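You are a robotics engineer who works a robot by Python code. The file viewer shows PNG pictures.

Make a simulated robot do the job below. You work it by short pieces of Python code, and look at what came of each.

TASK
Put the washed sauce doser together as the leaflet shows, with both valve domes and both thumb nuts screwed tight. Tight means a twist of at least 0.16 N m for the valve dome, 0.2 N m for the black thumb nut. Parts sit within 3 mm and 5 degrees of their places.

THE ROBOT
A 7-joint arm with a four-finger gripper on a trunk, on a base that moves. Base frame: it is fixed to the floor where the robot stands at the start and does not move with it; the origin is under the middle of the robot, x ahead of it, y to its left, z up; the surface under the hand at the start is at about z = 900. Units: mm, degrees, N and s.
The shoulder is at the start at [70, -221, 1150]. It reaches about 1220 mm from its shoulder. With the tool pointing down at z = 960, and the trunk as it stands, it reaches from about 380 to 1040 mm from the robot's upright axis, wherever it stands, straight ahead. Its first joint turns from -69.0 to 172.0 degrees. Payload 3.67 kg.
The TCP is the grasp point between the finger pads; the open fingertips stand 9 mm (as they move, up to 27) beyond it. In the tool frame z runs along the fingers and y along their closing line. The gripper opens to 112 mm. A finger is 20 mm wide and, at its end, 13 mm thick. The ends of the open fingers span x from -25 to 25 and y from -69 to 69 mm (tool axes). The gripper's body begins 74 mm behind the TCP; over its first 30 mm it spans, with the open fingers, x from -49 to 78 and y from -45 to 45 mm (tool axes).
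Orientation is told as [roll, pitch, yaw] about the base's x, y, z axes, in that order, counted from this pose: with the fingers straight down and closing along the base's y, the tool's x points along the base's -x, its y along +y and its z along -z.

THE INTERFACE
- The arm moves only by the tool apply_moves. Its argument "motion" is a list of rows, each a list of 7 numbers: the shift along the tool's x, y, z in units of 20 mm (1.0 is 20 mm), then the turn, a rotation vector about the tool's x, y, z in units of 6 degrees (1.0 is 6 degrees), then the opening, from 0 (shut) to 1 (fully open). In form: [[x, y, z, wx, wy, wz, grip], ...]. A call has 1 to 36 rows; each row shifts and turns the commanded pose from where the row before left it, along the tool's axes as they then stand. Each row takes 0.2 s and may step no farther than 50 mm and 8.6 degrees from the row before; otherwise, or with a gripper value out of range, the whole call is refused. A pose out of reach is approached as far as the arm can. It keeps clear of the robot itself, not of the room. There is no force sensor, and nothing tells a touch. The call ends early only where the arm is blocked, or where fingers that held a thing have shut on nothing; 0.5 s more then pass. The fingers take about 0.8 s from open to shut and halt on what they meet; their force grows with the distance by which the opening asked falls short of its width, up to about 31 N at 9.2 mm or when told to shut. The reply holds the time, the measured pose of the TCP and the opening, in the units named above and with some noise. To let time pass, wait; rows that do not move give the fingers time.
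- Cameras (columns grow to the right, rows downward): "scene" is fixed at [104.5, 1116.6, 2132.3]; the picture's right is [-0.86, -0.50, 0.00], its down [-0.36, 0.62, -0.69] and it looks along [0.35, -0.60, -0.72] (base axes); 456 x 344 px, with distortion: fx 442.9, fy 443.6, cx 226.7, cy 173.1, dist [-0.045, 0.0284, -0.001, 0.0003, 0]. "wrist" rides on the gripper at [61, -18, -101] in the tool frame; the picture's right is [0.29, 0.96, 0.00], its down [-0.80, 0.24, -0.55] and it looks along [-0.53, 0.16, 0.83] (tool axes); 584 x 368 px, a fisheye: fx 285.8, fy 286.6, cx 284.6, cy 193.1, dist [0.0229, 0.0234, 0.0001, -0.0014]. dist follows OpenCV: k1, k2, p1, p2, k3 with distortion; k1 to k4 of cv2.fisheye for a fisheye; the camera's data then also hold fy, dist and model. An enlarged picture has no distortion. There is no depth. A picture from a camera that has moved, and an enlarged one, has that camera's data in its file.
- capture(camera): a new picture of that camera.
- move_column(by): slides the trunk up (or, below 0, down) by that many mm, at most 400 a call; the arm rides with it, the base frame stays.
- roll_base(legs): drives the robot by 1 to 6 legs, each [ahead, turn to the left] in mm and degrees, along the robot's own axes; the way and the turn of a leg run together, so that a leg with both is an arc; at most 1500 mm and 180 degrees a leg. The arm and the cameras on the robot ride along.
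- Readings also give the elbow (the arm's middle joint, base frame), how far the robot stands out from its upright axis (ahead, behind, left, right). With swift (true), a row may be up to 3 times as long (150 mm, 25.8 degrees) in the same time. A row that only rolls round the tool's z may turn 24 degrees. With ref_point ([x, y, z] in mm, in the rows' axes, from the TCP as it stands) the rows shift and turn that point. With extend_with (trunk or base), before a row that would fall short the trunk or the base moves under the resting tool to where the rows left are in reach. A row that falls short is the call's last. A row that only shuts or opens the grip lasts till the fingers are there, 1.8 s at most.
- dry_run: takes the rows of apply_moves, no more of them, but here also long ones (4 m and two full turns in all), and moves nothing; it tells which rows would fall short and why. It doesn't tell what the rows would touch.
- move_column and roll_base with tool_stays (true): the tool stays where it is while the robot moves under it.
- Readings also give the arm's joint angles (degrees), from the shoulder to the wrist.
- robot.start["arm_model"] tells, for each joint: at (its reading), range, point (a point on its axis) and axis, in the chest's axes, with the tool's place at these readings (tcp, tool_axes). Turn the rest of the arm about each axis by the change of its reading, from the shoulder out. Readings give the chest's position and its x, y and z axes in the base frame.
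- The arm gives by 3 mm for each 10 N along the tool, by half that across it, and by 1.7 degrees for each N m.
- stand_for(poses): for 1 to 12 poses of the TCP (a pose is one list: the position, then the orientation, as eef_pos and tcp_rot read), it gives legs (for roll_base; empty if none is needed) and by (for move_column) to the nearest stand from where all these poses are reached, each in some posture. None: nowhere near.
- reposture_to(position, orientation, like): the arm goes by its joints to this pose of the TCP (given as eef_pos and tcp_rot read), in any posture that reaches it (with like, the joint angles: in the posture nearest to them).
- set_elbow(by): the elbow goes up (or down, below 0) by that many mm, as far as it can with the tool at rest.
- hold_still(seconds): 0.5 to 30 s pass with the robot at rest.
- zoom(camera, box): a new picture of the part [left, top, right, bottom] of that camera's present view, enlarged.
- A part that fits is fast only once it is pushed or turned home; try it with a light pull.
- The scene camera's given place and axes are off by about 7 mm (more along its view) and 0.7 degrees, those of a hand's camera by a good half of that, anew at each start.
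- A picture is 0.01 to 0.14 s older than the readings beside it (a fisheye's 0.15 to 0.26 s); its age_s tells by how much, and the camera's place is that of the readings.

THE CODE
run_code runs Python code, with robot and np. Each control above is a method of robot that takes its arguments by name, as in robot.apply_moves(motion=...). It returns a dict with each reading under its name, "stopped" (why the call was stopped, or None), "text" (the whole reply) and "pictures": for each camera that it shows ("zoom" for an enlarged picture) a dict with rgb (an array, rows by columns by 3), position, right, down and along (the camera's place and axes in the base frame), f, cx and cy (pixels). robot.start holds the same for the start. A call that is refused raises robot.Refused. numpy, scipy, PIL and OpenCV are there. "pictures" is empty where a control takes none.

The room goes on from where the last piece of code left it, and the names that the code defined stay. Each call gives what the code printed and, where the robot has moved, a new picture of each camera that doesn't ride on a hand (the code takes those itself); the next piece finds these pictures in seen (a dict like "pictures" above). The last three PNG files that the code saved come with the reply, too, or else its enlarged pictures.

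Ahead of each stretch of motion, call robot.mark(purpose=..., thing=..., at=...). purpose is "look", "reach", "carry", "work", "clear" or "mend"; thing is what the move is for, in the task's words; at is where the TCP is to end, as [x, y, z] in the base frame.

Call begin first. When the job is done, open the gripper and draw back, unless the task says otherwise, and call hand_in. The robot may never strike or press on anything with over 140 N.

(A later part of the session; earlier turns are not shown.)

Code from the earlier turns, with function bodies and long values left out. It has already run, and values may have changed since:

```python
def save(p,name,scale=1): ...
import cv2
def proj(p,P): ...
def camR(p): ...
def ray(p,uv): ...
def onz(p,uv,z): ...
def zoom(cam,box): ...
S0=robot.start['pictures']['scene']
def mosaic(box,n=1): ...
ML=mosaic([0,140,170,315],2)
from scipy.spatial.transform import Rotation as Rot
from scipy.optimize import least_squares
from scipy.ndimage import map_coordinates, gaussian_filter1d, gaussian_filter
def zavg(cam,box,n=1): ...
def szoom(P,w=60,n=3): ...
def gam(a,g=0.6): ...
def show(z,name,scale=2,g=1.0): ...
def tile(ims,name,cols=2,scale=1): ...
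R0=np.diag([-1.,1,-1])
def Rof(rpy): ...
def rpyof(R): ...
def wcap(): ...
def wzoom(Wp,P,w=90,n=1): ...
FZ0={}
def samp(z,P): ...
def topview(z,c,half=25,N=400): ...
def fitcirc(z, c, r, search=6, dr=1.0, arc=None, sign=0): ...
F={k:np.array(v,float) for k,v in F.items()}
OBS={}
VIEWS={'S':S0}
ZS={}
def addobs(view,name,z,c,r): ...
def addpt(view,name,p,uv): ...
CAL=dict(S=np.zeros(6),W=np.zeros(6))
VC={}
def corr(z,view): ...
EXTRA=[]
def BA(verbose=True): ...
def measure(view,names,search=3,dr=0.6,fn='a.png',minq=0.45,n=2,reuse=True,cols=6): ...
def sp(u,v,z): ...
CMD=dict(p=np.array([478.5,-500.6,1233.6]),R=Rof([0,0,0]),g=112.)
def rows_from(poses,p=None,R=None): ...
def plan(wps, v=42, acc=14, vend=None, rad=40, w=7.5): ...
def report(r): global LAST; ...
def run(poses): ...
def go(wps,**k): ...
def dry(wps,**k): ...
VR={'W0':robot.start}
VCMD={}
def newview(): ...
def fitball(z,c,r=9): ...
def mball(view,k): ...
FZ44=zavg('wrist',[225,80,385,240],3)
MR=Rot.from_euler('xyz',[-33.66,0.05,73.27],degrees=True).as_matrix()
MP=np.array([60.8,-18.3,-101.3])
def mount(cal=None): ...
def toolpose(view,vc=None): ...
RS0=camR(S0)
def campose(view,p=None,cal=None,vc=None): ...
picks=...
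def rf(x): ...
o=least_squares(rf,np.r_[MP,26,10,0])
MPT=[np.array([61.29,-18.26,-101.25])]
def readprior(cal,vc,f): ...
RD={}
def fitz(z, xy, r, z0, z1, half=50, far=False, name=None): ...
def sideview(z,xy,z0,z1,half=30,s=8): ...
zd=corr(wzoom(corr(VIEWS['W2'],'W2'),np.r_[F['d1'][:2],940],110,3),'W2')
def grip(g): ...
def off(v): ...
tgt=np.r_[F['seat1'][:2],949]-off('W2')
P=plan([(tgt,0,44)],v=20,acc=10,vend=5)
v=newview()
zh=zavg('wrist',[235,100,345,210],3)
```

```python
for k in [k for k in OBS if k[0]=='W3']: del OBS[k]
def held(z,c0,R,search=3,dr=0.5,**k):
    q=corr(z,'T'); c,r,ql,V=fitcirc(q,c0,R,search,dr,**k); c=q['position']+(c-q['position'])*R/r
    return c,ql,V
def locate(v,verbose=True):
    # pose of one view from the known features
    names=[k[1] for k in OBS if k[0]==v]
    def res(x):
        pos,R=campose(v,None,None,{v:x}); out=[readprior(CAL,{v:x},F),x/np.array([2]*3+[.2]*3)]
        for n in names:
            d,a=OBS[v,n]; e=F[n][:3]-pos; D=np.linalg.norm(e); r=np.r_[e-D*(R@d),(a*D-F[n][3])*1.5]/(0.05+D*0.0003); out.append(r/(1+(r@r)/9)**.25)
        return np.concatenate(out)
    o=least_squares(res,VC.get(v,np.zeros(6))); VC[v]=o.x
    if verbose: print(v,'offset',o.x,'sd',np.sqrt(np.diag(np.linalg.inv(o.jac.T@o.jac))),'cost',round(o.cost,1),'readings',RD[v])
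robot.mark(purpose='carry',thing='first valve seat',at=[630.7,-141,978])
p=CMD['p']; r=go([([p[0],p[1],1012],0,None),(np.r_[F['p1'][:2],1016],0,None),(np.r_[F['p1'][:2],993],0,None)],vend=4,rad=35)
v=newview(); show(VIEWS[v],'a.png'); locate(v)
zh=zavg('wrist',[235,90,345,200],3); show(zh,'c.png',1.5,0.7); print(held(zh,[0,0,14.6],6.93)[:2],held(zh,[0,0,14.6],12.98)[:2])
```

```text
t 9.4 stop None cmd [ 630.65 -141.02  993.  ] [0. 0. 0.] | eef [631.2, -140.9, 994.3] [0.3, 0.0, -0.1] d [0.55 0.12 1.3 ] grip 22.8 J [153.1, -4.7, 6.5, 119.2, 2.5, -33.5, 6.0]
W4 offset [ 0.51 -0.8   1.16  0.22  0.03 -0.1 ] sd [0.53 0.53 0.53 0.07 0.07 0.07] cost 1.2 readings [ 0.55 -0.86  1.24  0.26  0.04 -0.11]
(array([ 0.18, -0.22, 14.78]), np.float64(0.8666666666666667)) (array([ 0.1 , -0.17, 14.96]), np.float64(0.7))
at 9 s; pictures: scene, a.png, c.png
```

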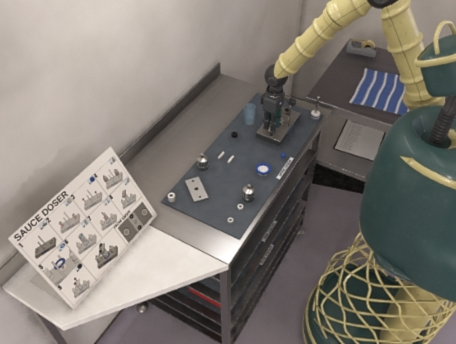

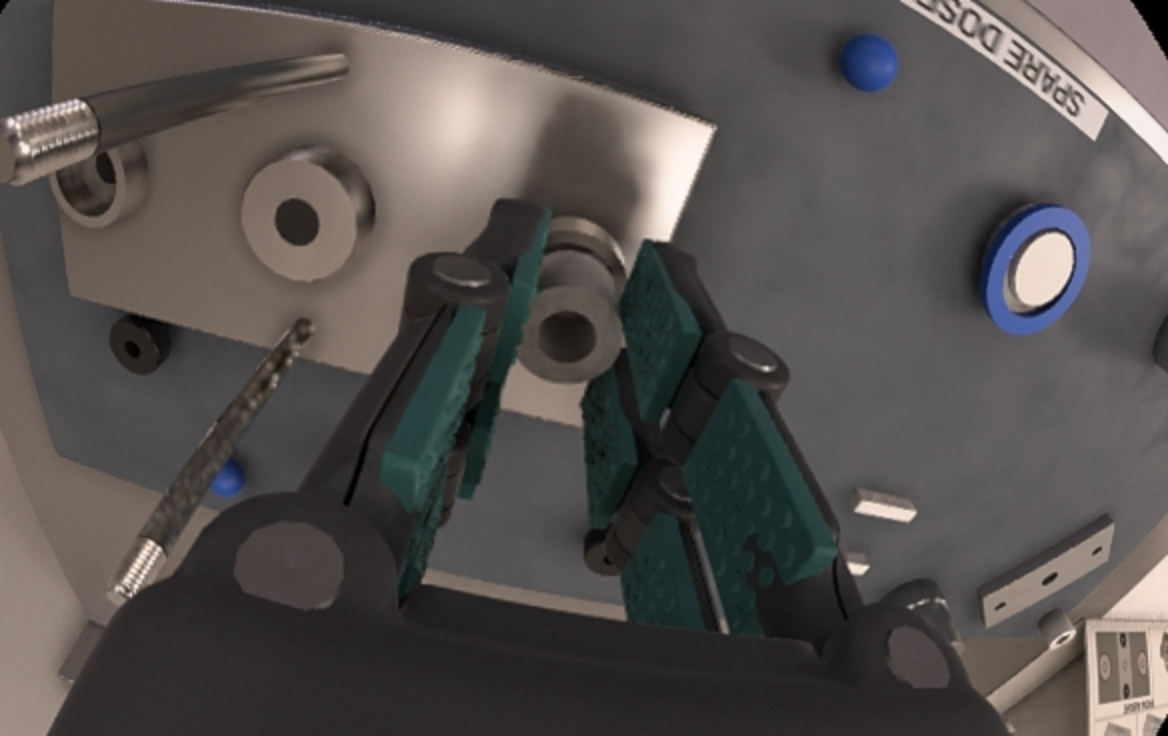

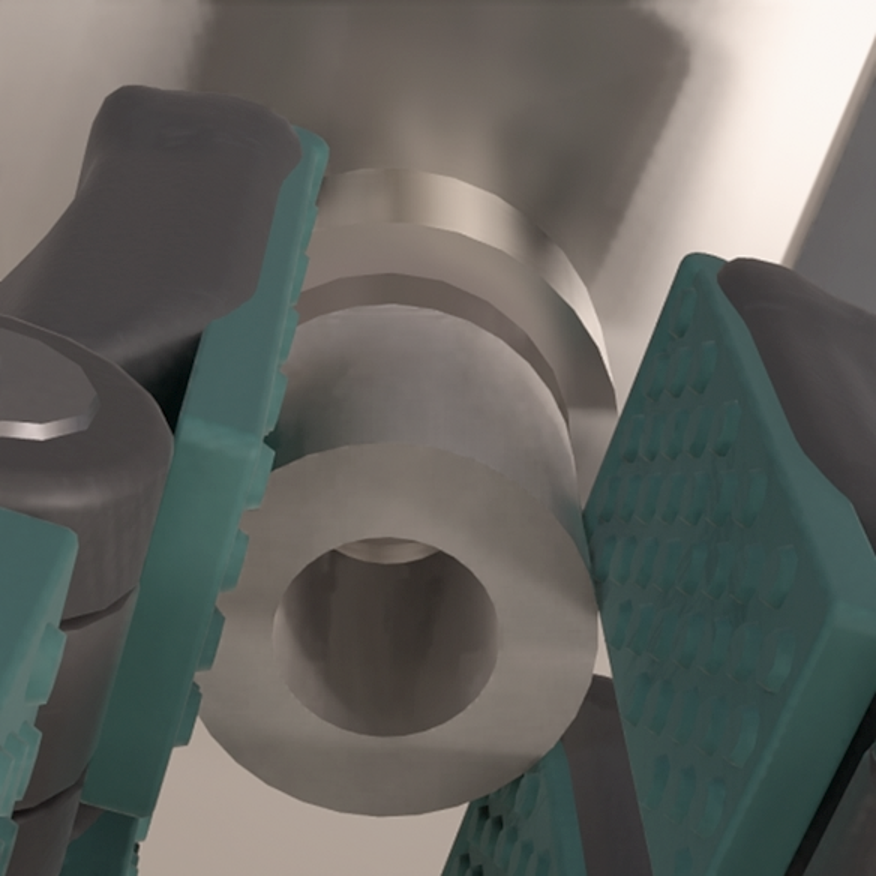

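```python
measure(v,['boss','bosso','p2i','nut2','ring','ringi','nut1','plate','ph1','ph2','seat2'],5,0.3,'a.png'); mball(v,'ball1'); locate(v)
BA()
def fitarc(z,c,r,arc,w=1.2):
    # centre of a circle of known radius and height from a part of its edge
    x=np.array(c[:2],float); A=np.radians(np.concatenate([np.arange(a,b,2.) for a,b in arc]))
    for it,ww in enumerate((w,.6)):
        d=np.arange(-ww-.24,ww+.24,0.03)
        P=np.stack([x[0]+np.outer(np.cos(A),r+d),x[1]+np.outer(np.sin(A),r+d),np.full((len(A),len(d)),c[2])],-1)
        g=np.linalg.norm(gaussian_filter1d(gaussian_filter1d(samp(z,P),3,axis=1,order=1),1,axis=0),axis=-1)
        k=g[:,8:-8].argmax(1)+8; E=P[np.arange(len(A)),k,:2]
        o=least_squares(lambda q:np.hypot(E[:,0]-q[0],E[:,1]-q[1])-r,x,loss='cauchy',f_scale=0.08); x=o.x
    return x,round(np.mean(np.abs(o.fun)<.15),2)
def intool(v,P): p,R=toolpose(v); return R.T@(np.array(P[:3])-p)
def inworld(v,P): p,R=toolpose(v); return p+R@np.array(P[:3])
pt_=intool(v,F['p1']); print('port in tool',pt_)
zt=corr(zh,'T'); print('port arcs',fitarc(zt,pt_,13.36,[(-45,60)]),fitarc(zt,pt_,16.96,[(-35,45)]),'seat low edge',fitarc(zt,[0,0,14.85+22.5],12.98,[(-45,60)]))
```

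```text
boss [ 631.21 -219.57  952.12] 6.94 1.0 [ 0.46 -0.58] 
bosso [ 631.11 -219.48  952.12] 17.62 0.91 [ 0.38 -0.49] 
p2i [ 631.19 -297.06  950.95] 13.25 0.73 [ 0.36 -0.11] 
nut2 [ 713.62 -305.59  924.67] 4.29 1.0 [-0.23 -0.36] 
ring [573.65  37.62 922.88] 27.92 0.99 [ 0.98 -1.35] 
ringi [573.65  37.57 922.88] 19.78 0.98 [ 0.98 -1.4 ] 
nut1 [765.23 -79.07 924.67] 4.44 0.64 [-0.19 -1.46] 
plate [740.09 247.94 917.82] 7.07 0.84 [ 0.47 -3.03] 
ph1 [772.55 221.51 917.83] 4.69 0.89 [ 0.13 -3.36] 
ph2 [707.56 274.24 917.81] 4.7 0.87 [ 0.67 -3.08] 
seat2 [793.33 329.11 931.92] 13.04 0.68 [ 0.17 -4.02] 
W4 ball1 [539.62 -70.95 917.16] 9.431769193896727 1.0
W4 offset [-0.34  0.    1.83  0.23 -0.05 -0.02] sd [0.07 0.08 0.07 0.02 0.04 0.01] cost 11.0 readings [ 0.55 -0.86  1.24  0.26  0.04 -0.11]
cost 13.975058145696504 
S [  2.3    0.68 -14.67  -0.3   -0.13   0.09] [3.36 3.19 2.94 0.1  0.11 0.09] 
W [ 0.49  0.04  0.05  0.03  0.05 -0.38] [0.05 0.05 0.05 0.08 0.07 0.09]
W0 [ 0.03 -0.17  0.08  0.04 -0.01  0.07]
W1 [-1.28  1.46 -0.05 -0.15  0.13  0.02]
W2 [ 0.75 -0.72  2.04  0.08 -0.02 -0.05]
W4 [-0.03 -0.2   1.6   0.23 -0.02 -0.03]
ball1 [539.19 -70.45 917.5    9.4 ] [0.47 0.44 0.58] 3
ball2 [ 782.7  -267.64  917.5     9.38] [0.79 0.52 0.59] 1
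boss [ 631.12 -219.23  951.95    6.97] [0.42 0.34 0.53] 3
bosso [ 631.1  -219.21  951.93   17.72] [0.42 0.34 0.54] 2
d1 [784.34 138.07 977.73   5.49] [0.71 0.75 0.62] 2
d2 [557.07 186.98 977.73   5.5 ] [0.77 0.89 0.63] 1
nut1 [765.8  -77.94 924.52   4.45] [0.58 0.51 0.6 ] 2
nut2 [ 714.13 -305.57  924.53    4.3 ] [0.53 0.44 0.59] 3
p1 [ 631.04 -141.26  950.74   16.98] [0.43 0.38 0.51] 2
p1i [ 631.04 -141.26  950.73   13.36] [0.43 0.38 0.51] 2
p2 [ 631.19 -297.19  950.73   16.95] [0.46 0.36 0.51] 3
p2i [ 631.21 -297.18  950.73   13.33] [0.46 0.37 0.5 ] 4
ph1 [772.96 224.46 917.59   4.73] [0.81 0.85 0.71] 4
ph2 [707.43 276.95 917.57   4.74] [0.83 0.88 0.71] 5
pist [ 524.98 -367.47  929.17   19.22] [0.48 0.41 0.62] 2
plate [740.17 250.61 917.58   7.12] [0.81 0.86 0.71] 5
ptop [ 524.99 -367.47 1015.7     4.  ] [0.47 0.41 0.54] 2
ring [573.12  38.71 922.71  27.98] [0.54 0.56 0.59] 4
ringi [573.12  38.71 922.71  19.85] [0.54 0.57 0.59] 2
rod1 [ 673.1  -219.19 1047.74    3.  ] [0.45 0.39 0.45] 1
rod2 [ 589.15 -219.26 1047.74    3.  ] [0.39 0.34 0.46] 1
s1i [740.   -25.12 931.71   6.94] [0.56 0.53 0.76] 2
s2i [793.73 332.72 931.69   6.9 ] [0.95 1.01 0.76] 2
seat1 [740.   -25.13 931.7   12.99] [0.56 0.53 0.76] 2
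seat2 [793.73 332.71 931.69  13.04] [0.94 1.01 0.76] 5
tube [ 758.83 -193.95  987.45   24.96] [0.51 0.46 0.56] 2
tubei [ 758.84 -193.95  987.45   19.86] [0.51 0.46 0.56] 2
w1 [560.86 240.74 915.86  10.07] [0.82 0.89 0.79] 1
w2 [560.72 310.49 915.86  10.02] [0.87 0.94 0.78] 2
big res {}
port in tool [-0.41 -0.22 43.87]
port arcs (array([-0.5 , -0.24]), np.float64(0.87)) (array([-0.5 , -0.26]), np.float64(0.82)) seat low edge (array([ 0.09, -0.22]), np.float64(1.0))
at 9 s; pictures: a.png
```

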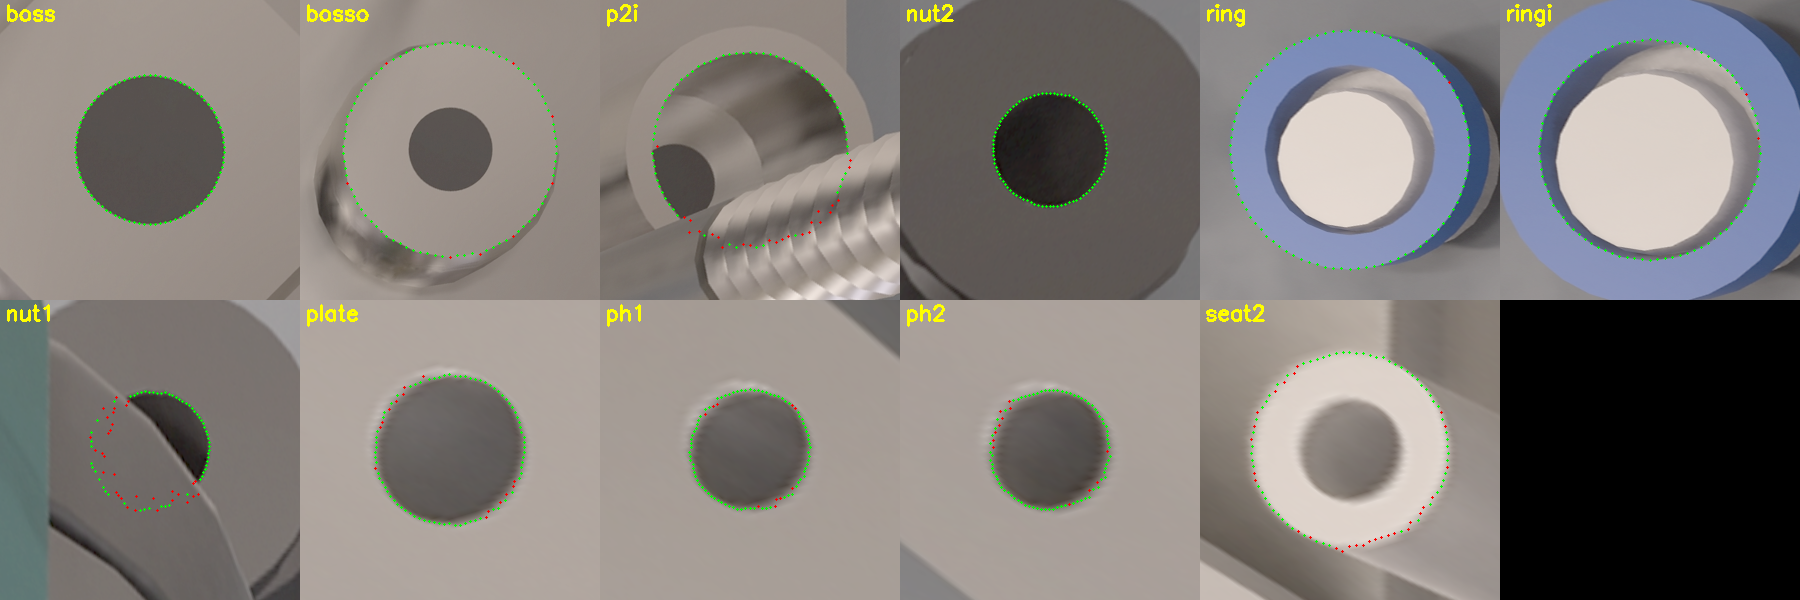

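```python
OBS.pop(('W4','nut1'))
def line(offs,g=None,R=None):
    p=CMD['p'].copy(); return [(p+np.array(o,float),CMD['R'] if R is None else R,CMD['g'] if g is None else g) for o in offs]
robot.mark(purpose='carry',thing='first valve seat',at=[631.2,-141,976])
r=run(line([[.55,0,-z] for z in (1.5,3.5,5.5,8,11,14,16,17.3)]))
v=newview(); VC[v]=VC['W4'].copy()
measure(v,['boss','bosso','nut2','ring','ringi'],4,0.3,'a.png'); mball(v,'ball1'); locate(v)
zh=zavg('wrist',[235,90,345,200],3); show(zh,'c.png',1.5,0.7); h=held(zh,[0,0,14.6],6.93); print(h[:2],inworld(v,h[0]),F['p1'])
```

```text
t 11.4 stop None cmd [ 631.2  -141.02  975.7 ] [0. 0. 0.] | eef [630.6, -141.4, 979.1] [0.2, 0.0, -0.2] d [-0.6  -0.38  3.4 ] grip 22.8 J [151.5, -5.0, 6.5, 119.2, 2.5, -31.9, 6.1]
boss [ 630.96 -219.02  951.95] 6.92 1.0 [-0.16  0.21] 
bosso [ 630.82 -218.96  951.93] 17.55 0.91 [-0.27  0.26] 
nut2 [ 713.38 -304.81  924.53] 4.28 1.0 [-0.75  0.76] 
ring [573.36  37.88 922.71] 27.92 1.0 [ 0.23 -0.83] 
ringi [573.33  37.87 922.71] 19.8 0.97 [ 0.21 -0.84] 
W5 ball1 [539.56 -70.85 917.21] 9.417514947866398 1.0
W5 offset [-0.29  0.1   2.44  0.11 -0.   -0.04] sd [0.08 0.09 0.08 0.04 0.06 0.02] cost 4.2 readings [-0.97 -0.19  3.06  0.09 -0.01 -0.13]
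(array([ 0.08, -0.24, 14.79]), np.float64(0.8666666666666667)) [ 630.84 -141.13  963.35] [ 631.04 -141.26  950.74   16.98]
at 11 s; pictures: scene, a.png, c.png
```

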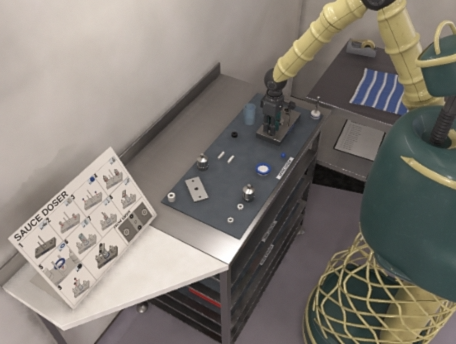

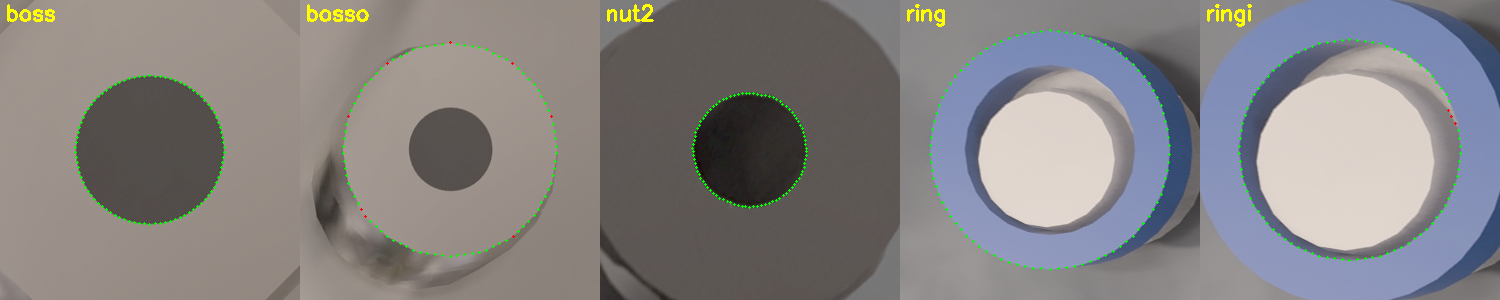

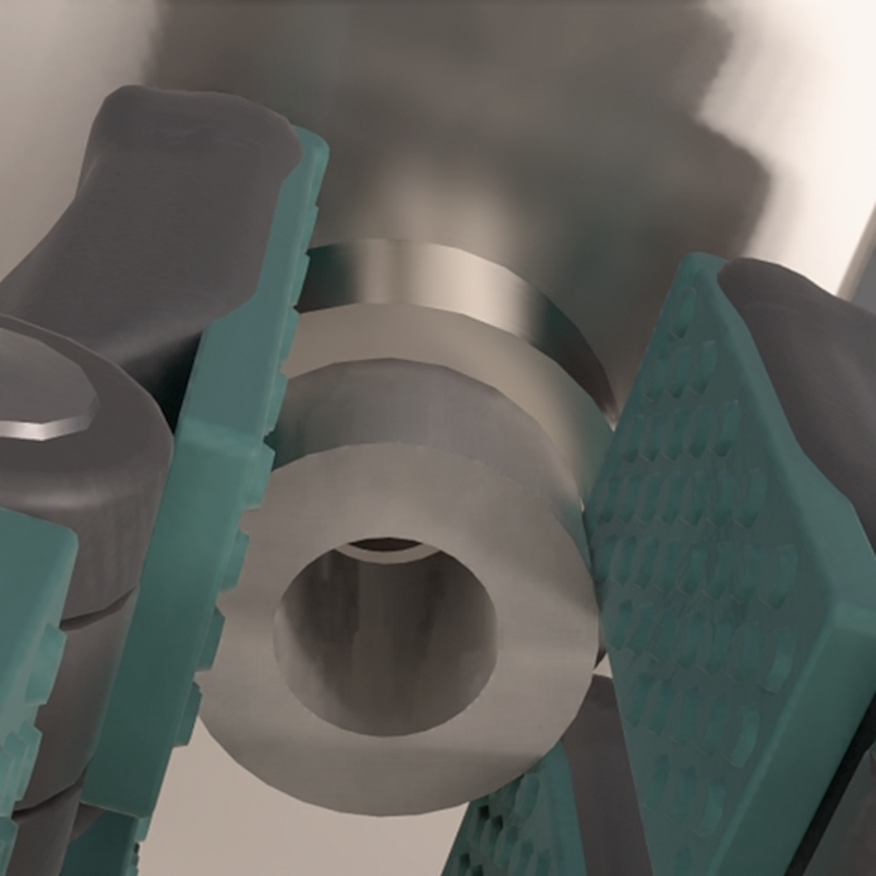

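```python
MLc=corr(ML,'S')
for n,uv in dict(br=(940,458),bl=(431,1035),backl=(163,862)).items(): print(n,onz(MLc,(uv[0],uv[1]+830),905))
for z_ in (1050,1100,1150,1200): print('top right',onz(MLc,(660,47+830),z_),'top left',onz(MLc,(32,605+830),z_))
print([sp(u,v,917.6) for u,v in ((181,573),(262,551),(319,674),(236,699))])
print([sp(u,v,938.7) for u,v in ((608,287),(750,338),(876,170),(737,122))])
```

```text
br [801.55 414.63 905.  ]
bl [803.82 833.82 905.  ]
backl [992.69 832.85 905.  ]
top right [1051.06  329.77 1050.  ] top left [1054.01  798.87 1050.  ]
top right [1007.4   366.15 1100.  ] top left [1010.21  813.78 1100.  ]
top right [ 963.74  402.53 1150.  ] top left [ 966.42  828.69 1150.  ]
top right [ 920.08  438.91 1200.  ] top left [ 922.62  843.6  1200.  ]
[array([798.68, 237.3 , 917.6 ]), array([765.07, 196.13, 917.6 ]), array([680.51, 264.14, 917.6 ]), array([713.11, 305.66, 917.6 ])]
[array([ 682.48, -112.98,  938.7 ]), array([ 576.6 , -115.02,  938.7 ]), array([ 575.32, -320.27,  938.7 ]), array([ 685.13, -320.41,  938.7 ])]
at 11 s; pictures: none, as the robot has not moved
```

```python
robot.mark(purpose='work',thing='first valve seat',at=[631.2,-141,977])
r=run(line([[0,0,-1],[0,0,-2.2]]))
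v=newview(); VC[v]=VC['W5']+np.array([0,0,1.5,0,0,0])
measure(v,['boss','nut2','ring'],4,0.3,'a.png'); mball(v,'ball1'); locate(v)
zh=zavg('wrist',[235,90,345,200],3); h=held(zh,[0,0,14.6],6.93); print(h[:2],inworld(v,h[0]),F['p1'])
robot.mark(purpose='clear',thing='first valve seat',at=[631.2,-141,1005])
r=run(line([[0,0,0]],44)+line([[0,0,8],[0,0,20],[0,0,31]],44))
v=newview(); locate(v)
F['s1p']=np.r_[F['p1'][:2],F['p1'][2]+12,6.93]
measure(v,['boss','nut2','ring','p2i'],5,0.3,'a.png'); mball(v,'ball1'); locate(v)
def meas1(v,c,R,search=3,w=None,**k):
    Wc=corr(VIEWS[v],v); D=np.linalg.norm(np.array(c[:3])-Wc['position'])
    z=corr(wzoom(Wc,c[:3],w or int(np.clip(2*(R+search+8)/D*286,70,200)),2),v); cc,r,q,V=fitcirc(z,c[:3],R,search,0.5,**k)
    return cc,z['position']+(cc-z['position'])*R/r,q,V
m=meas1(v,F['s1p'],12.98); print(m[:3]); tile([m[3]],'b.png',1)
```

```text
t 11.8 stop None cmd [ 631.2  -141.02  973.5 ] [0. 0. 0.] | eef [630.6, -141.4, 979.1] [0.0, -0.1, -0.1] d [-0.6  -0.38  5.6 ] grip 22.8 J [151.5, -5.0, 6.5, 119.3, 2.5, -31.8, 6.1]
boss [ 630.76 -218.92  951.95] 6.93 1.0 [-0.36  0.31] 
nut2 [ 713.44 -304.93  924.53] 4.29 1.0 [-0.69  0.64] 
ring [572.86  37.88 922.71] 27.87 1.0 [-0.26 -0.84] 
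W6 ball1 [539.14 -70.79 917.32] 9.407875608706338 1.0
W6 offset [-0.25  0.2   4.62  0.08 -0.04 -0.08] sd [0.09 0.1  0.09 0.04 0.06 0.02] cost 6.1 readings [-0.94 -0.2   5.23 -0.02 -0.08 -0.08]
(array([ 0.08, -0.24, 14.77]), np.float64(0.8888888888888888)) [ 630.88 -141.04  963.35] [ 631.04 -141.26  950.74   16.98]
t 13.3 stop None cmd [ 631.2  -141.02 1004.5 ] [0. 0. 0.] | eef [631.3, -138.9, 1004.8] [0.1, 0.0, -0.1] d [0.1  2.12 0.3 ] grip 43.9 J [154.2, -4.8, 6.7, 119.1, 2.5, -34.6, 6.2]
W7 offset [-0.97  1.29 -0.29  0.05  0.01 -0.12] sd [0.53 0.53 0.53 0.07 0.07 0.07] cost 0.6 readings [-1.05  1.39 -0.31  0.06  0.01 -0.14]
boss [ 631.52 -218.56  951.95] 6.93 1.0 [0.4  0.67] 
nut2 [ 713.78 -304.5   924.53] 4.29 1.0 [-0.35  1.07] 
ring [574.08  37.72 922.71] 27.79 1.0 [ 0.95 -0.99] 
p2i [ 631.5  -295.94  950.73] 13.25 0.69 [0.29 1.24] 
W7 ball1 [540.24 -70.52 917.3 ] 9.387856154252036 1.0
W7 offset [-1.83  1.06  0.81  0.05 -0.   -0.07] sd [0.1  0.12 0.09 0.04 0.06 0.02] cost 5.4 readings [-1.05  1.39 -0.31  0.06  0.01 -0.14]
(array([ 631.05, -140.96,  962.74]), array([ 631.12, -140.94,  962.6 ]), np.float64(0.8888888888888888))
at 13 s; pictures: scene, a.png, b.png
```

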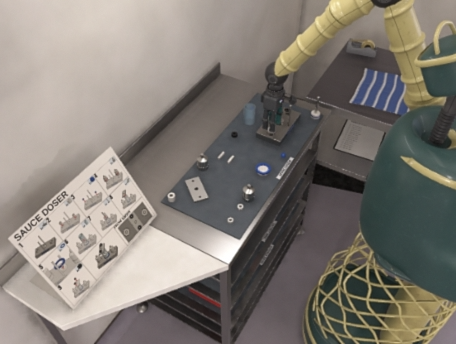

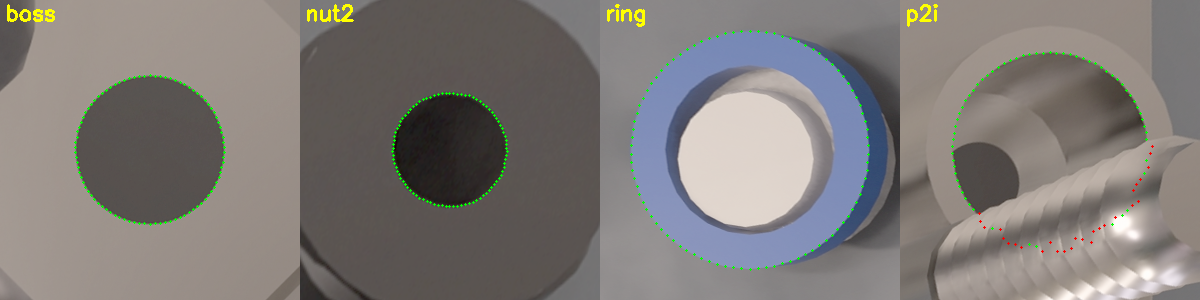

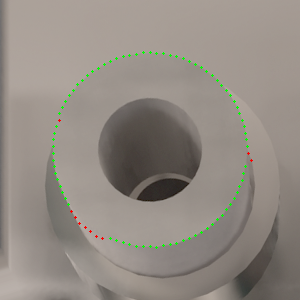

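```python
tgt=np.r_[F['seat2'][:2],948.3]
robot.mark(purpose='reach',thing='second valve seat',at=tgt.tolist())
r=go([([640,-110,1035],0,44),(np.r_[tgt[:2],1030],0,44),(tgt,0,44)],vend=6,rad=45)
v=newview(); locate(v); show(VIEWS[v],'a.png')
zh=zavg('wrist',[235,90,345,200],2); h=held(zh,[0,0,17],6.93,5); print(h[:2])
```

```text
t 17.5 stop None cmd [793.73 332.71 948.3 ] [0. 0. 0.] | eef [793.3, 333.7, 947.7] [0.0, 0.0, -0.2] d [-0.43  0.99 -0.6 ] grip 43.9 J [114.7, -18.7, 47.9, 57.7, -39.3, -67.2, 56.2]
W8 offset [-1.    0.66  0.04 -0.03 -0.04 -0.13] sd [0.53 0.53 0.53 0.07 0.07 0.07] cost 0.5 readings [-1.08  0.71  0.04 -0.04 -0.05 -0.15]
(array([-1.89, -1.43, 16.65]), np.float64(1.0))
at 18 s; pictures: scene, a.png
```

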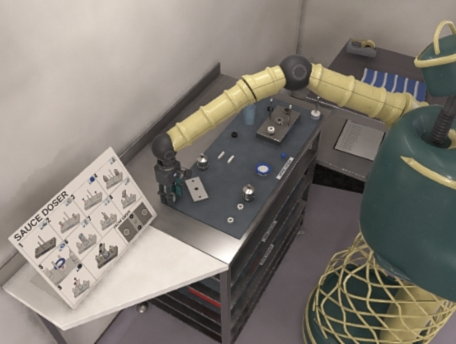

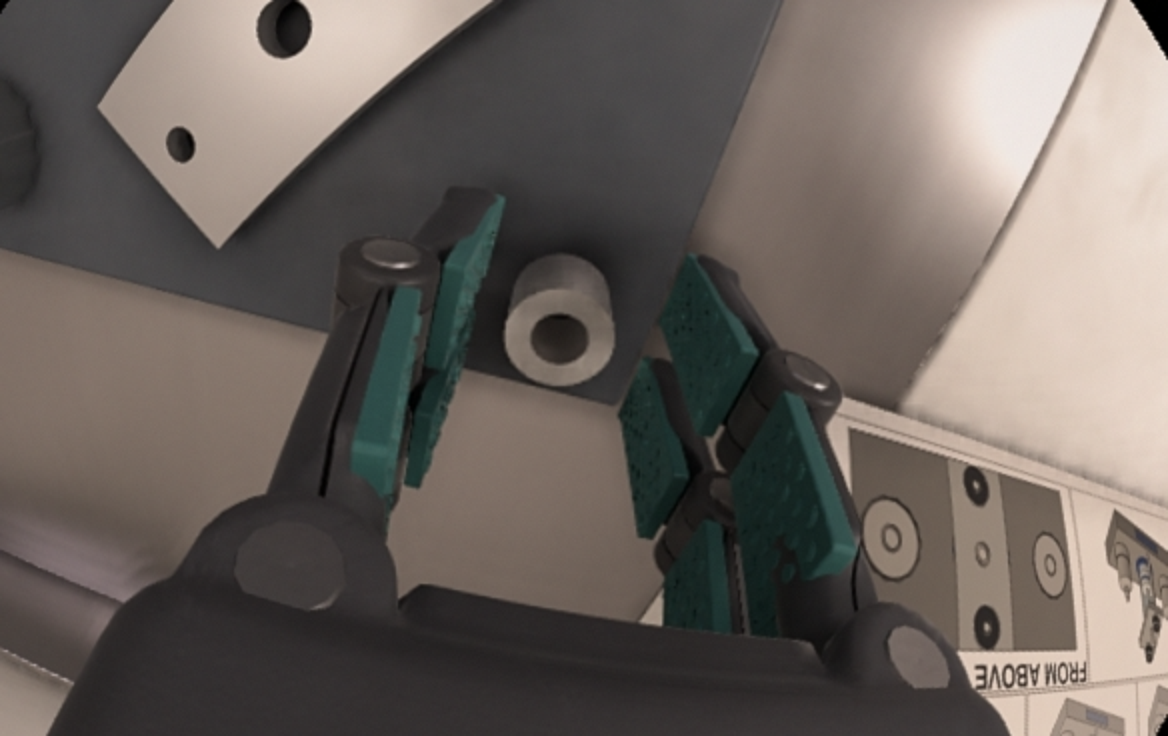

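```python
measure(v,['seat2','s2i','plate','ph1'],4,0.3,'b.png'); locate(v)
r=run(line([[1.8,-1.3,0]],36)+line([[1.8,-1.3,0]],0))
robot.mark(purpose='carry',thing='second valve seat',at=[631.2,-297.2,979])
p=CMD['p']; r=go([([p[0],p[1],1040],0,None),([660,-150,1112],0,None),(np.r_[F['p2'][:2],1112],0,None),(np.r_[F['p2'][:2],994],0,None)],vend=5,rad=45)
v=newview(); show(VIEWS[v],'a.png'); locate(v)
zh=zavg('wrist',[235,90,345,200],3); show(zh,'c.png',1.5,0.7); h=held(zh,[0,0,16.6],6.93); print(h[:2],held(zh,[0,0,16.6],12.98)[:2])
measure(v,['boss','ring','p1','nut2','tube','w1','w2'],5,0.3,'b.png'); locate(v)
pt_=intool(v,F['p2']); print('port in tool',pt_)
zt=corr(zh,'T'); print('port arcs',fitarc(zt,pt_,13.36,[(-45,60)]),fitarc(zt,pt_,16.96,[(-35,45)]),'seat low edge',fitarc(zt,h[0]+[0,0,22.5],12.98,[(-45,60)]))
```

```text
seat2 [794.62 331.94 931.69] 12.99 0.96 [ 0.89 -0.78] 
s2i [794.62 331.91 931.69] 6.93 1.0 [ 0.89 -0.8 ] 
plate [741.06 249.92 917.58] 7.25 1.0 [ 0.9  -0.69] 
ph1 [773.82 223.69 917.59] 4.81 1.0 [ 0.86 -0.78] 
W8 offset [-1.89  1.42  0.06 -0.03 -0.04 -0.12] sd [0.09 0.07 0.15 0.07 0.07 0.05] cost 6.0 readings [-1.08  0.71  0.04 -0.04 -0.05 -0.15]
t 18.2 stop None cmd [795.53 331.41 948.3 ] [0. 0. 0.] | eef [794.9, 333.6, 950.1] [0.0, -0.1, -0.2] d [-0.63  2.19  1.8 ] grip 23.4 J [114.7, -18.7, 47.8, 57.4, -39.2, -67.3, 56.0]
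t 23.7 stop None cmd [ 631.19 -297.19  994.  ] [0. 0. 0.] | eef [631.5, -294.1, 993.7] [0.0, 0.0, -0.2] d [ 0.31  3.09 -0.3 ] grip 23.4 J [146.3, 43.0, 24.5, 119.2, -61.9, -57.8, 45.1]
W9 offset [-0.15  2.08  0.47  0.   -0.01 -0.13] sd [0.53 0.53 0.53 0.07 0.07 0.07] cost 0.9 readings [-0.16  2.24  0.51  0.   -0.01 -0.15]
(array([-0.14, -0.22, 18.21]), np.float64(0.9555555555555556)) (array([-0.16, -0.21, 18.29]), np.float64(0.6444444444444445))
boss [ 631.01 -219.05  951.95] 6.97 0.84 [-0.12  0.18] 
ring out of view
p1 [ 630.98 -141.05  950.74] 16.98 0.67 [-0.07  0.21] 
nut2 [ 709.7  -305.6   924.53] 4.24 0.34 [-4.43 -0.02] REJ
tube [ 756.35 -198.75  987.45] 25.31 0.24 [-2.48 -4.81] REJ
w1 out of view
w2 out of view
W9 offset [-0.03  1.94  0.44 -0.   -0.01 -0.13] sd [0.19 0.23 0.31 0.07 0.07 0.06] cost 1.0 readings [-0.16  2.24  0.51  0.   -0.01 -0.15]
port in tool [-0.03 -1.94 43.71]
port arcs (array([ 0.01, -1.89]), np.float64(0.68)) (array([ 0.01, -1.93]), np.float64(0.85)) seat low edge (array([-0.05, -0.29]), np.float64(0.98))
at 24 s; pictures: scene, a.png, c.png, b.png
```

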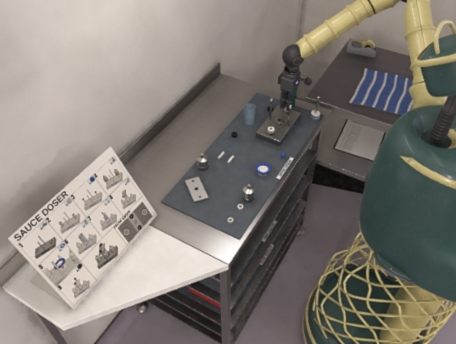

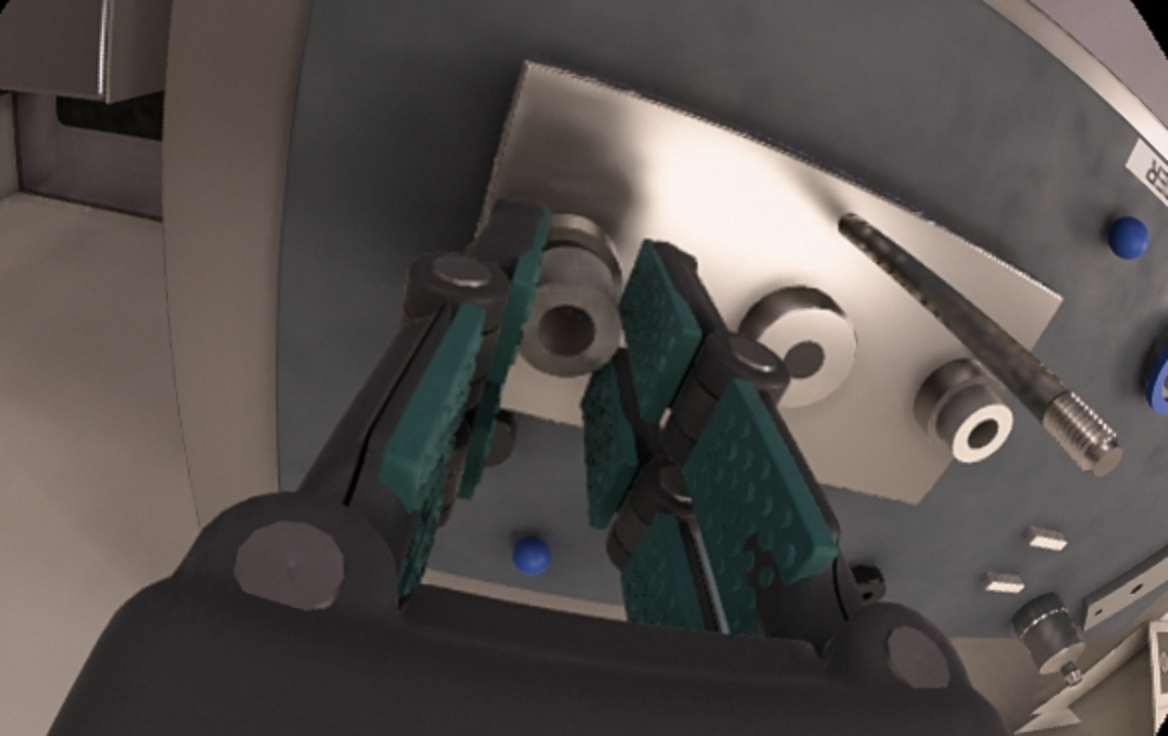

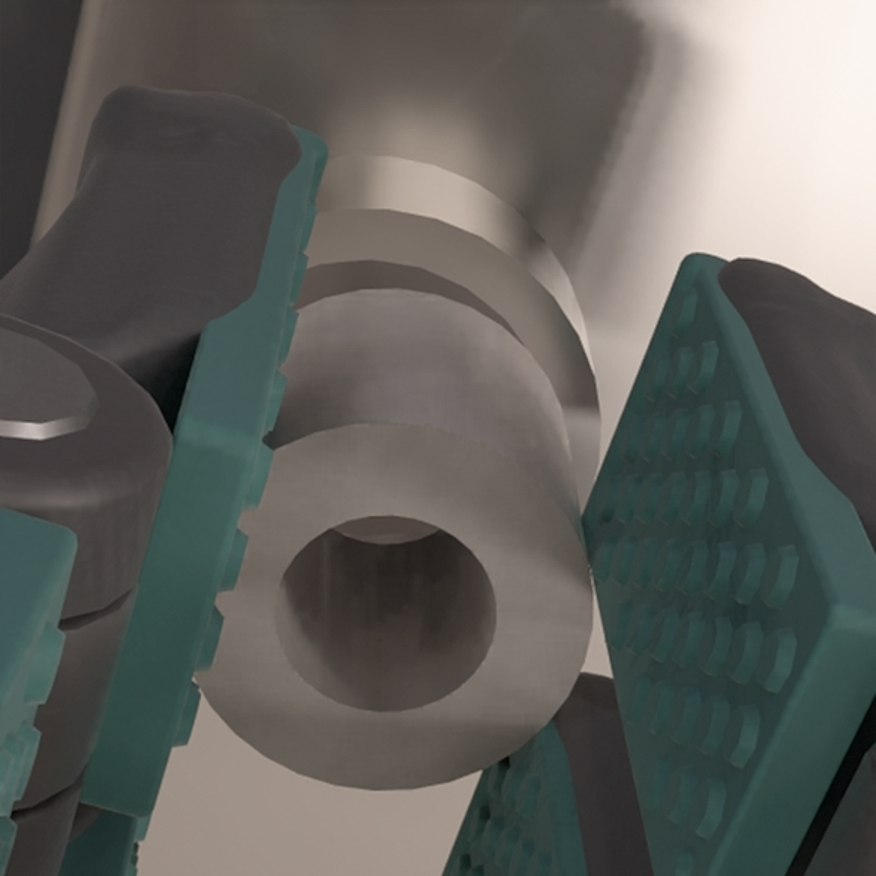

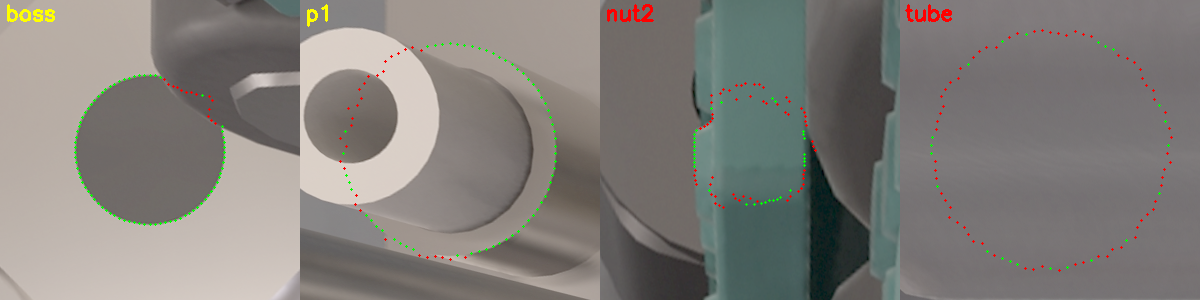

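```python
mball(v,'ball1'); mball(v,'ball2'); measure(v,['rod2','d1'],2,0.3,'b.png'); locate(v)
r=run(line([[0,-1.65,0],[0,-1.65,-0.5]]))
def portcheck(pn,hz,feats):
    v=newview(); locate(v)
    zh=zavg('wrist',[235,90,345,200],3); show(zh,'c.png',1.2,0.7); h=held(zh,[0,0,hz],6.93); 
    measure(v,feats,4,0.3,'b.png'); mball(v,'ball1'); locate(v)
    pt_=intool(v,F[pn]); print('held',h[:2],'world',inworld(v,h[0]),'port in tool',pt_); return v,h[0],pt_
v,h,pt_=portcheck('p2',18.2,['boss','rod2','p1'])
d=R0@(pt_-h); print(d)
if np.hypot(*d[:2])<1.0:
    dz=pt_[2]+12-h[2]-24+1.2
    r=run(line([[d[0],d[1],-z] for z in (1.5,3.5,6,9,12,dz)]))
    v,h,pt_=portcheck('p2',18.2,['boss','rod2','p1'])
```

```text
W9 ball1 [539.17 -70.52 917.4 ] 9.385650031289574 0.9888888888888889
W9 ball2 [ 782.67 -267.94  917.39] 9.387388468177102 0.9888888888888889
rod2 [ 589.18 -218.98 1047.74] 3.01 0.93 [0.03 0.28] 
d1 [783.74 136.04 977.73] 5.61 0.48 [-0.6  -2.03] 
W9 offset [ 0.08  2.    0.26  0.06 -0.05 -0.08] sd [0.08 0.11 0.1  0.03 0.03 0.02] cost 2.9 readings [-0.16  2.24  0.51  0.   -0.01 -0.15]
t 24.6 stop None cmd [ 631.19 -298.84  993.5 ] [0. 0. 0.] | eef [631.7, -297.5, 994.9] [0.1, 0.0, -0.1] d [0.51 1.34 1.4 ] grip 23.4 J [146.4, 43.2, 24.3, 119.2, -62.0, -57.8, 44.9]
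W10 offset [ 0.08  1.11  0.82  0.04 -0.02 -0.11] sd [0.53 0.53 0.53 0.07 0.07 0.07] cost 0.5 readings [ 0.08  1.19  0.88  0.04 -0.03 -0.13]
boss [ 631.48 -218.71  951.95] 7.0 0.96 [0.35 0.52] 
rod2 [ 587.75 -223.13 1047.74] 2.65 0.42 [-1.4  -3.87] REJ
p1 [ 631.47 -140.4   950.74] 17.04 0.66 [0.43 0.87] 
W10 ball1 [539.3  -70.17 917.87] 9.391188933075204 0.9888888888888889
W10 offset [-0.09  0.93  0.36  0.03 -0.01 -0.12] sd [0.19 0.2  0.28 0.06 0.07 0.05] cost 1.2 readings [ 0.08  1.19  0.88  0.04 -0.03 -0.13]
held (array([-0.1 , -0.24, 18.14]), np.float64(0.9666666666666667)) world [ 631.21 -298.14  975.73] port in tool [-0.07  0.7  43.13]
[ -0.02   0.94 -24.99]
t 25.9 stop None cmd [ 631.17 -297.9   979.31] [0. 0. 0.] | eef [630.8, -296.8, 981.5] [0.1, -0.1, -0.1] d [-0.37  1.1   2.19] grip 23.4 J [145.5, 42.9, 23.7, 119.5, -62.8, -56.3, 45.3]
W11 offset [-0.6   0.61  1.68  0.05 -0.09 -0.13] sd [0.53 0.53 0.53 0.07 0.07 0.07] cost 0.9 readings [-0.64  0.65  1.81  0.06 -0.11 -0.15]
boss [ 630.82 -219.47  951.95] 6.95 1.0 [-0.3  -0.25] 
rod2 out of view
p1 [ 630.82 -141.86  950.74] 16.89 0.74 [-0.23 -0.6 ] 
W11 ball1 [539.3  -70.68 917.14] 9.377837106131178 1.0
W11 offset [-0.52  0.5   2.12  0.08 -0.08 -0.1 ] sd [0.18 0.2  0.27 0.06 0.07 0.05] cost 1.5 readings [-0.64  0.65  1.81  0.06 -0.11 -0.15]
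held (array([-0.16, -0.21, 18.26]), np.float64(0.9)) world [ 630.83 -297.59  963.17] port in tool [-0.5   0.17 30.7 ]
at 26 s; pictures: scene, c.png, b.png
```

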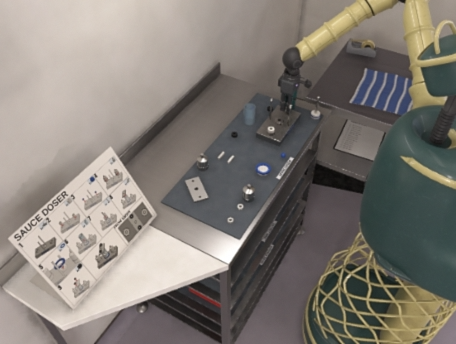

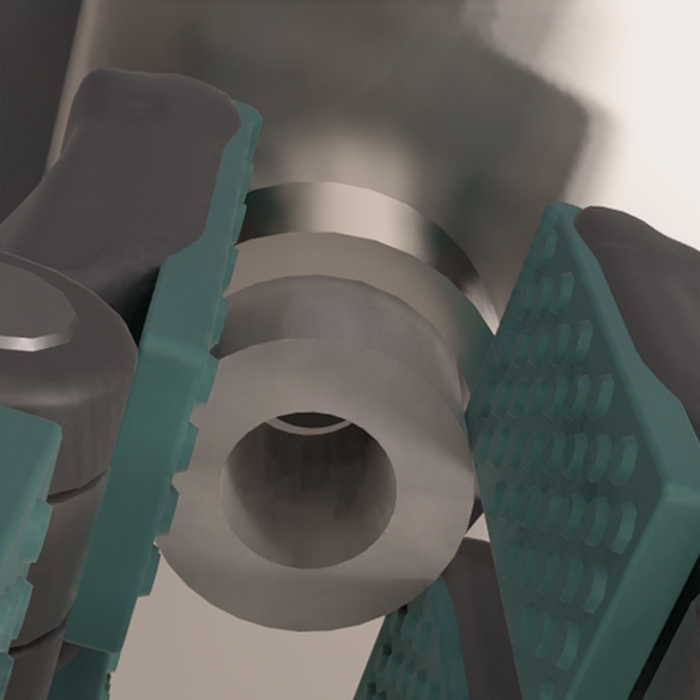

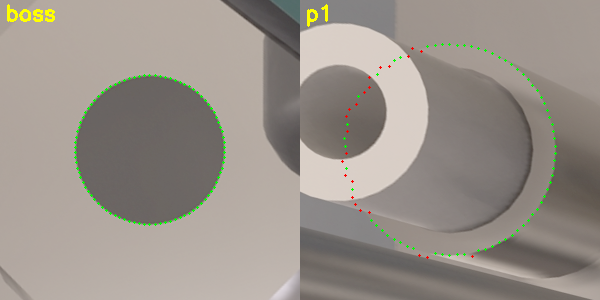

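```python
robot.mark(purpose='clear',thing='second valve seat',at=[631.2,-297.5,1010])
r=run(line([[0,0,-1]])+line([[0,0,-1]],38))
tgt=np.r_[F['ball2'][:2]+[0,-0.3],939.3]
robot.mark(purpose='reach',thing='first blue ball',at=tgt.tolist())
p=CMD['p']; r=go([([p[0],p[1],1022],0,38),([725,-292,1015],0,38),(np.r_[tgt[:2],990],0,38),(tgt,0,38)],vend=6,rad=25)
v=newview(); locate(v); show(VIEWS[v],'a.png')
def heldball(c0=[0,0,22]):
    q=corr(zavg('wrist',[235,100,335,200],2),'T'); c,r_,ql=fitball(q,c0,9.4); c=q['position']+(c-q['position'])*9.39/r_; print('ball in tool',c,ql); return c
hb=heldball()
def scheck(k,c,R,search=2,**kw):
    Sc=corr(S0,'S'); u=proj(Sc,c[:3])[0]; l=int(u[0]-20);t=int(u[1]-15); z=corr(zavg('scene',[l,t,l+40,t+30],5),'S'); cc,r_,q,V=fitcirc(z,c[:3],R,search,.4,**kw); print(k,cc,round(r_,2),round(q,2)); return V
scheck('seat in p1',np.r_[F['p1'][:2],962.7],6.9);scheck('seat in p2',np.r_[F['p2'][:2],962.7],6.9);
```

```text
t 26.8 stop None cmd [ 631.17 -297.9   978.31] [0. 0. 0.] | eef [631.3, -297.9, 976.5] [0.1, -0.1, -0.1] d [ 0.13 -0.   -1.81] grip 37.9 J [145.2, 42.9, 23.6, 119.5, -63.0, -56.0, 45.4]
t 29.2 stop None cmd [ 782.7  -267.94  939.3 ] [0. 0. 0.] | eef [783.6, -266.3, 940.0] [0.1, -0.1, -0.1] d [0.9  1.64 0.7 ] grip 37.9 J [129.4, 33.1, 31.2, 97.5, -56.3, -56.7, 36.9]
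W12 offset [ 0.53  1.05  0.8   0.07 -0.04 -0.09] sd [0.53 0.53 0.53 0.07 0.07 0.07] cost 0.5 readings [ 0.57  1.13  0.86  0.08 -0.05 -0.11]
ball in tool [ 0.94 -1.12 22.04] 1.0
seat in p1 [ 630.99 -141.    962.7 ] 6.88 0.9
seat in p2 [ 630.9  -297.66  962.7 ] 6.89 0.87
at 29 s; pictures: scene, a.png
```

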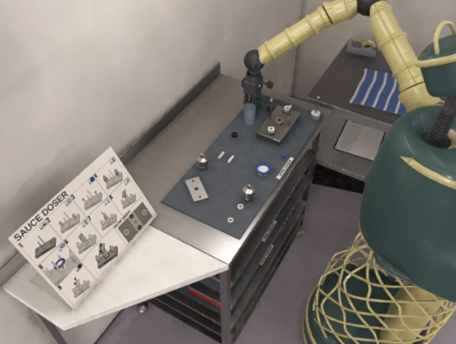

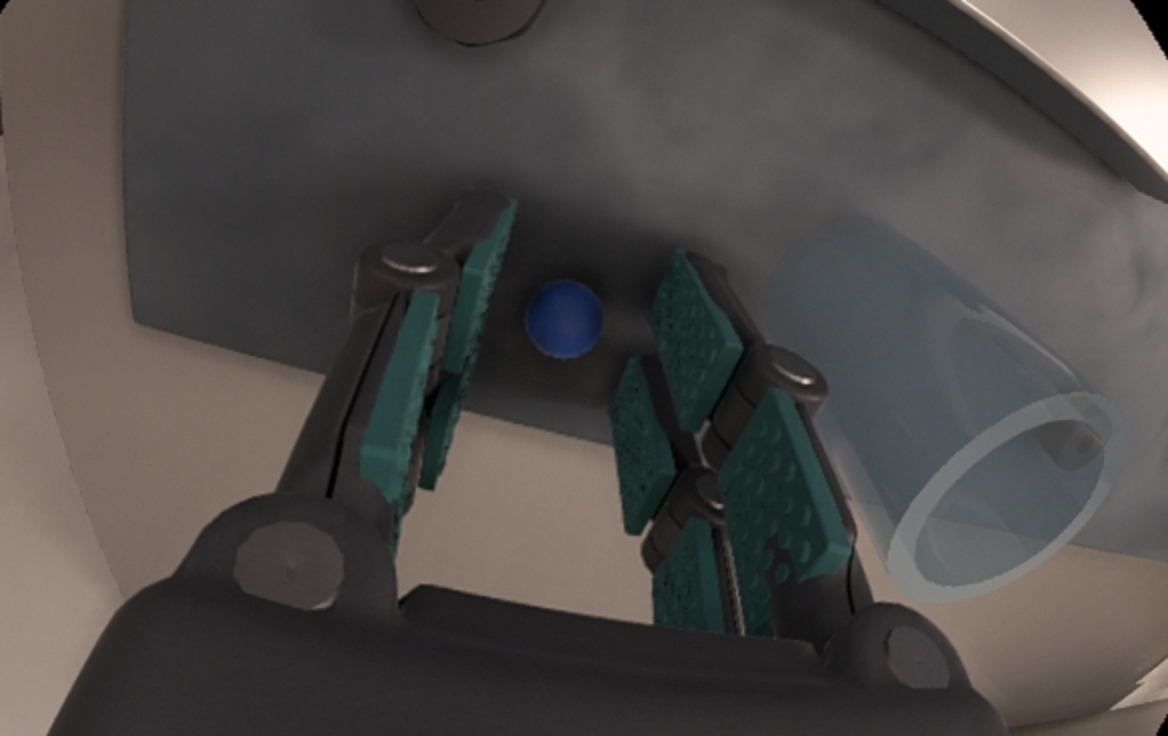

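```python
r=run(line([[-.8,-.7,0]],26)+line([[-.8,-.7,0]],20)+line([[-.8,-.7,0]],9)); hb=heldball()
robot.mark(purpose='carry',thing='first blue ball',at=[631,-297.5,992])
p=CMD['p']; r=go([([p[0],p[1],990],0,None),([725,-292,1018],0,None),([631,-298,1018],0,None),([631,-298,998],0,None)],vend=5,rad=25)
v=newview(); locate(v); show(VIEWS[v],'a.png'); hb=heldball()
measure(v,['boss','rod2','p1'],4,0.3,'b.png'); mball(v,'ball1'); locate(v); print(inworld(v,hb))
```

```text
t 31.2 stop None cmd [ 781.9  -268.64  939.3 ] [0. 0. 0.] | eef [782.4, -267.8, 940.5] [0.2, 0.0, 0.0] d [0.5  0.84 1.2 ] grip 15.5 J [129.5, 33.3, 31.1, 97.8, -56.3, -56.6, 36.9]
ball in tool [ 0.36 -0.37 21.53] 0.7
t 34.4 stop None cmd [ 631. -298.  998.] [0. 0. 0.] | eef [632.5, -296.5, 998.7] [-0.1, 0.0, -0.1] d [1.5 1.5 0.7] grip 15.5 J [146.9, 43.0, 24.3, 119.2, -61.4, -58.1, 44.6]
W13 offset [ 0.49  0.87  1.12 -0.07 -0.01 -0.06] sd [0.53 0.53 0.53 0.07 0.07 0.07] cost 0.4 readings [ 0.52  0.94  1.2  -0.08 -0.01 -0.07]
ball in tool [ 0.31 -0.37 21.66] 0.7222222222222222
boss [ 632.38 -219.02  951.95] 7.01 1.0 [1.26 0.21] 
rod2 [ 588.6  -223.3  1047.74] 2.55 0.46 [-0.55 -4.04] 
p1 [ 632.29 -140.94  950.74] 17.01 0.66 [1.25 0.32] 
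W13 ball1 [540.17 -70.36 917.45] 9.390302573511788 0.9777777777777777
W13 offset [-0.57  0.81  1.39 -0.16  0.12 -0.09] sd [0.17 0.2  0.26 0.06 0.06 0.05] cost 44.5 readings [ 0.52  0.94  1.2  -0.08 -0.01 -0.07]
[ 630.08 -297.62  977.74]
at 34 s; pictures: scene, a.png, b.png
```

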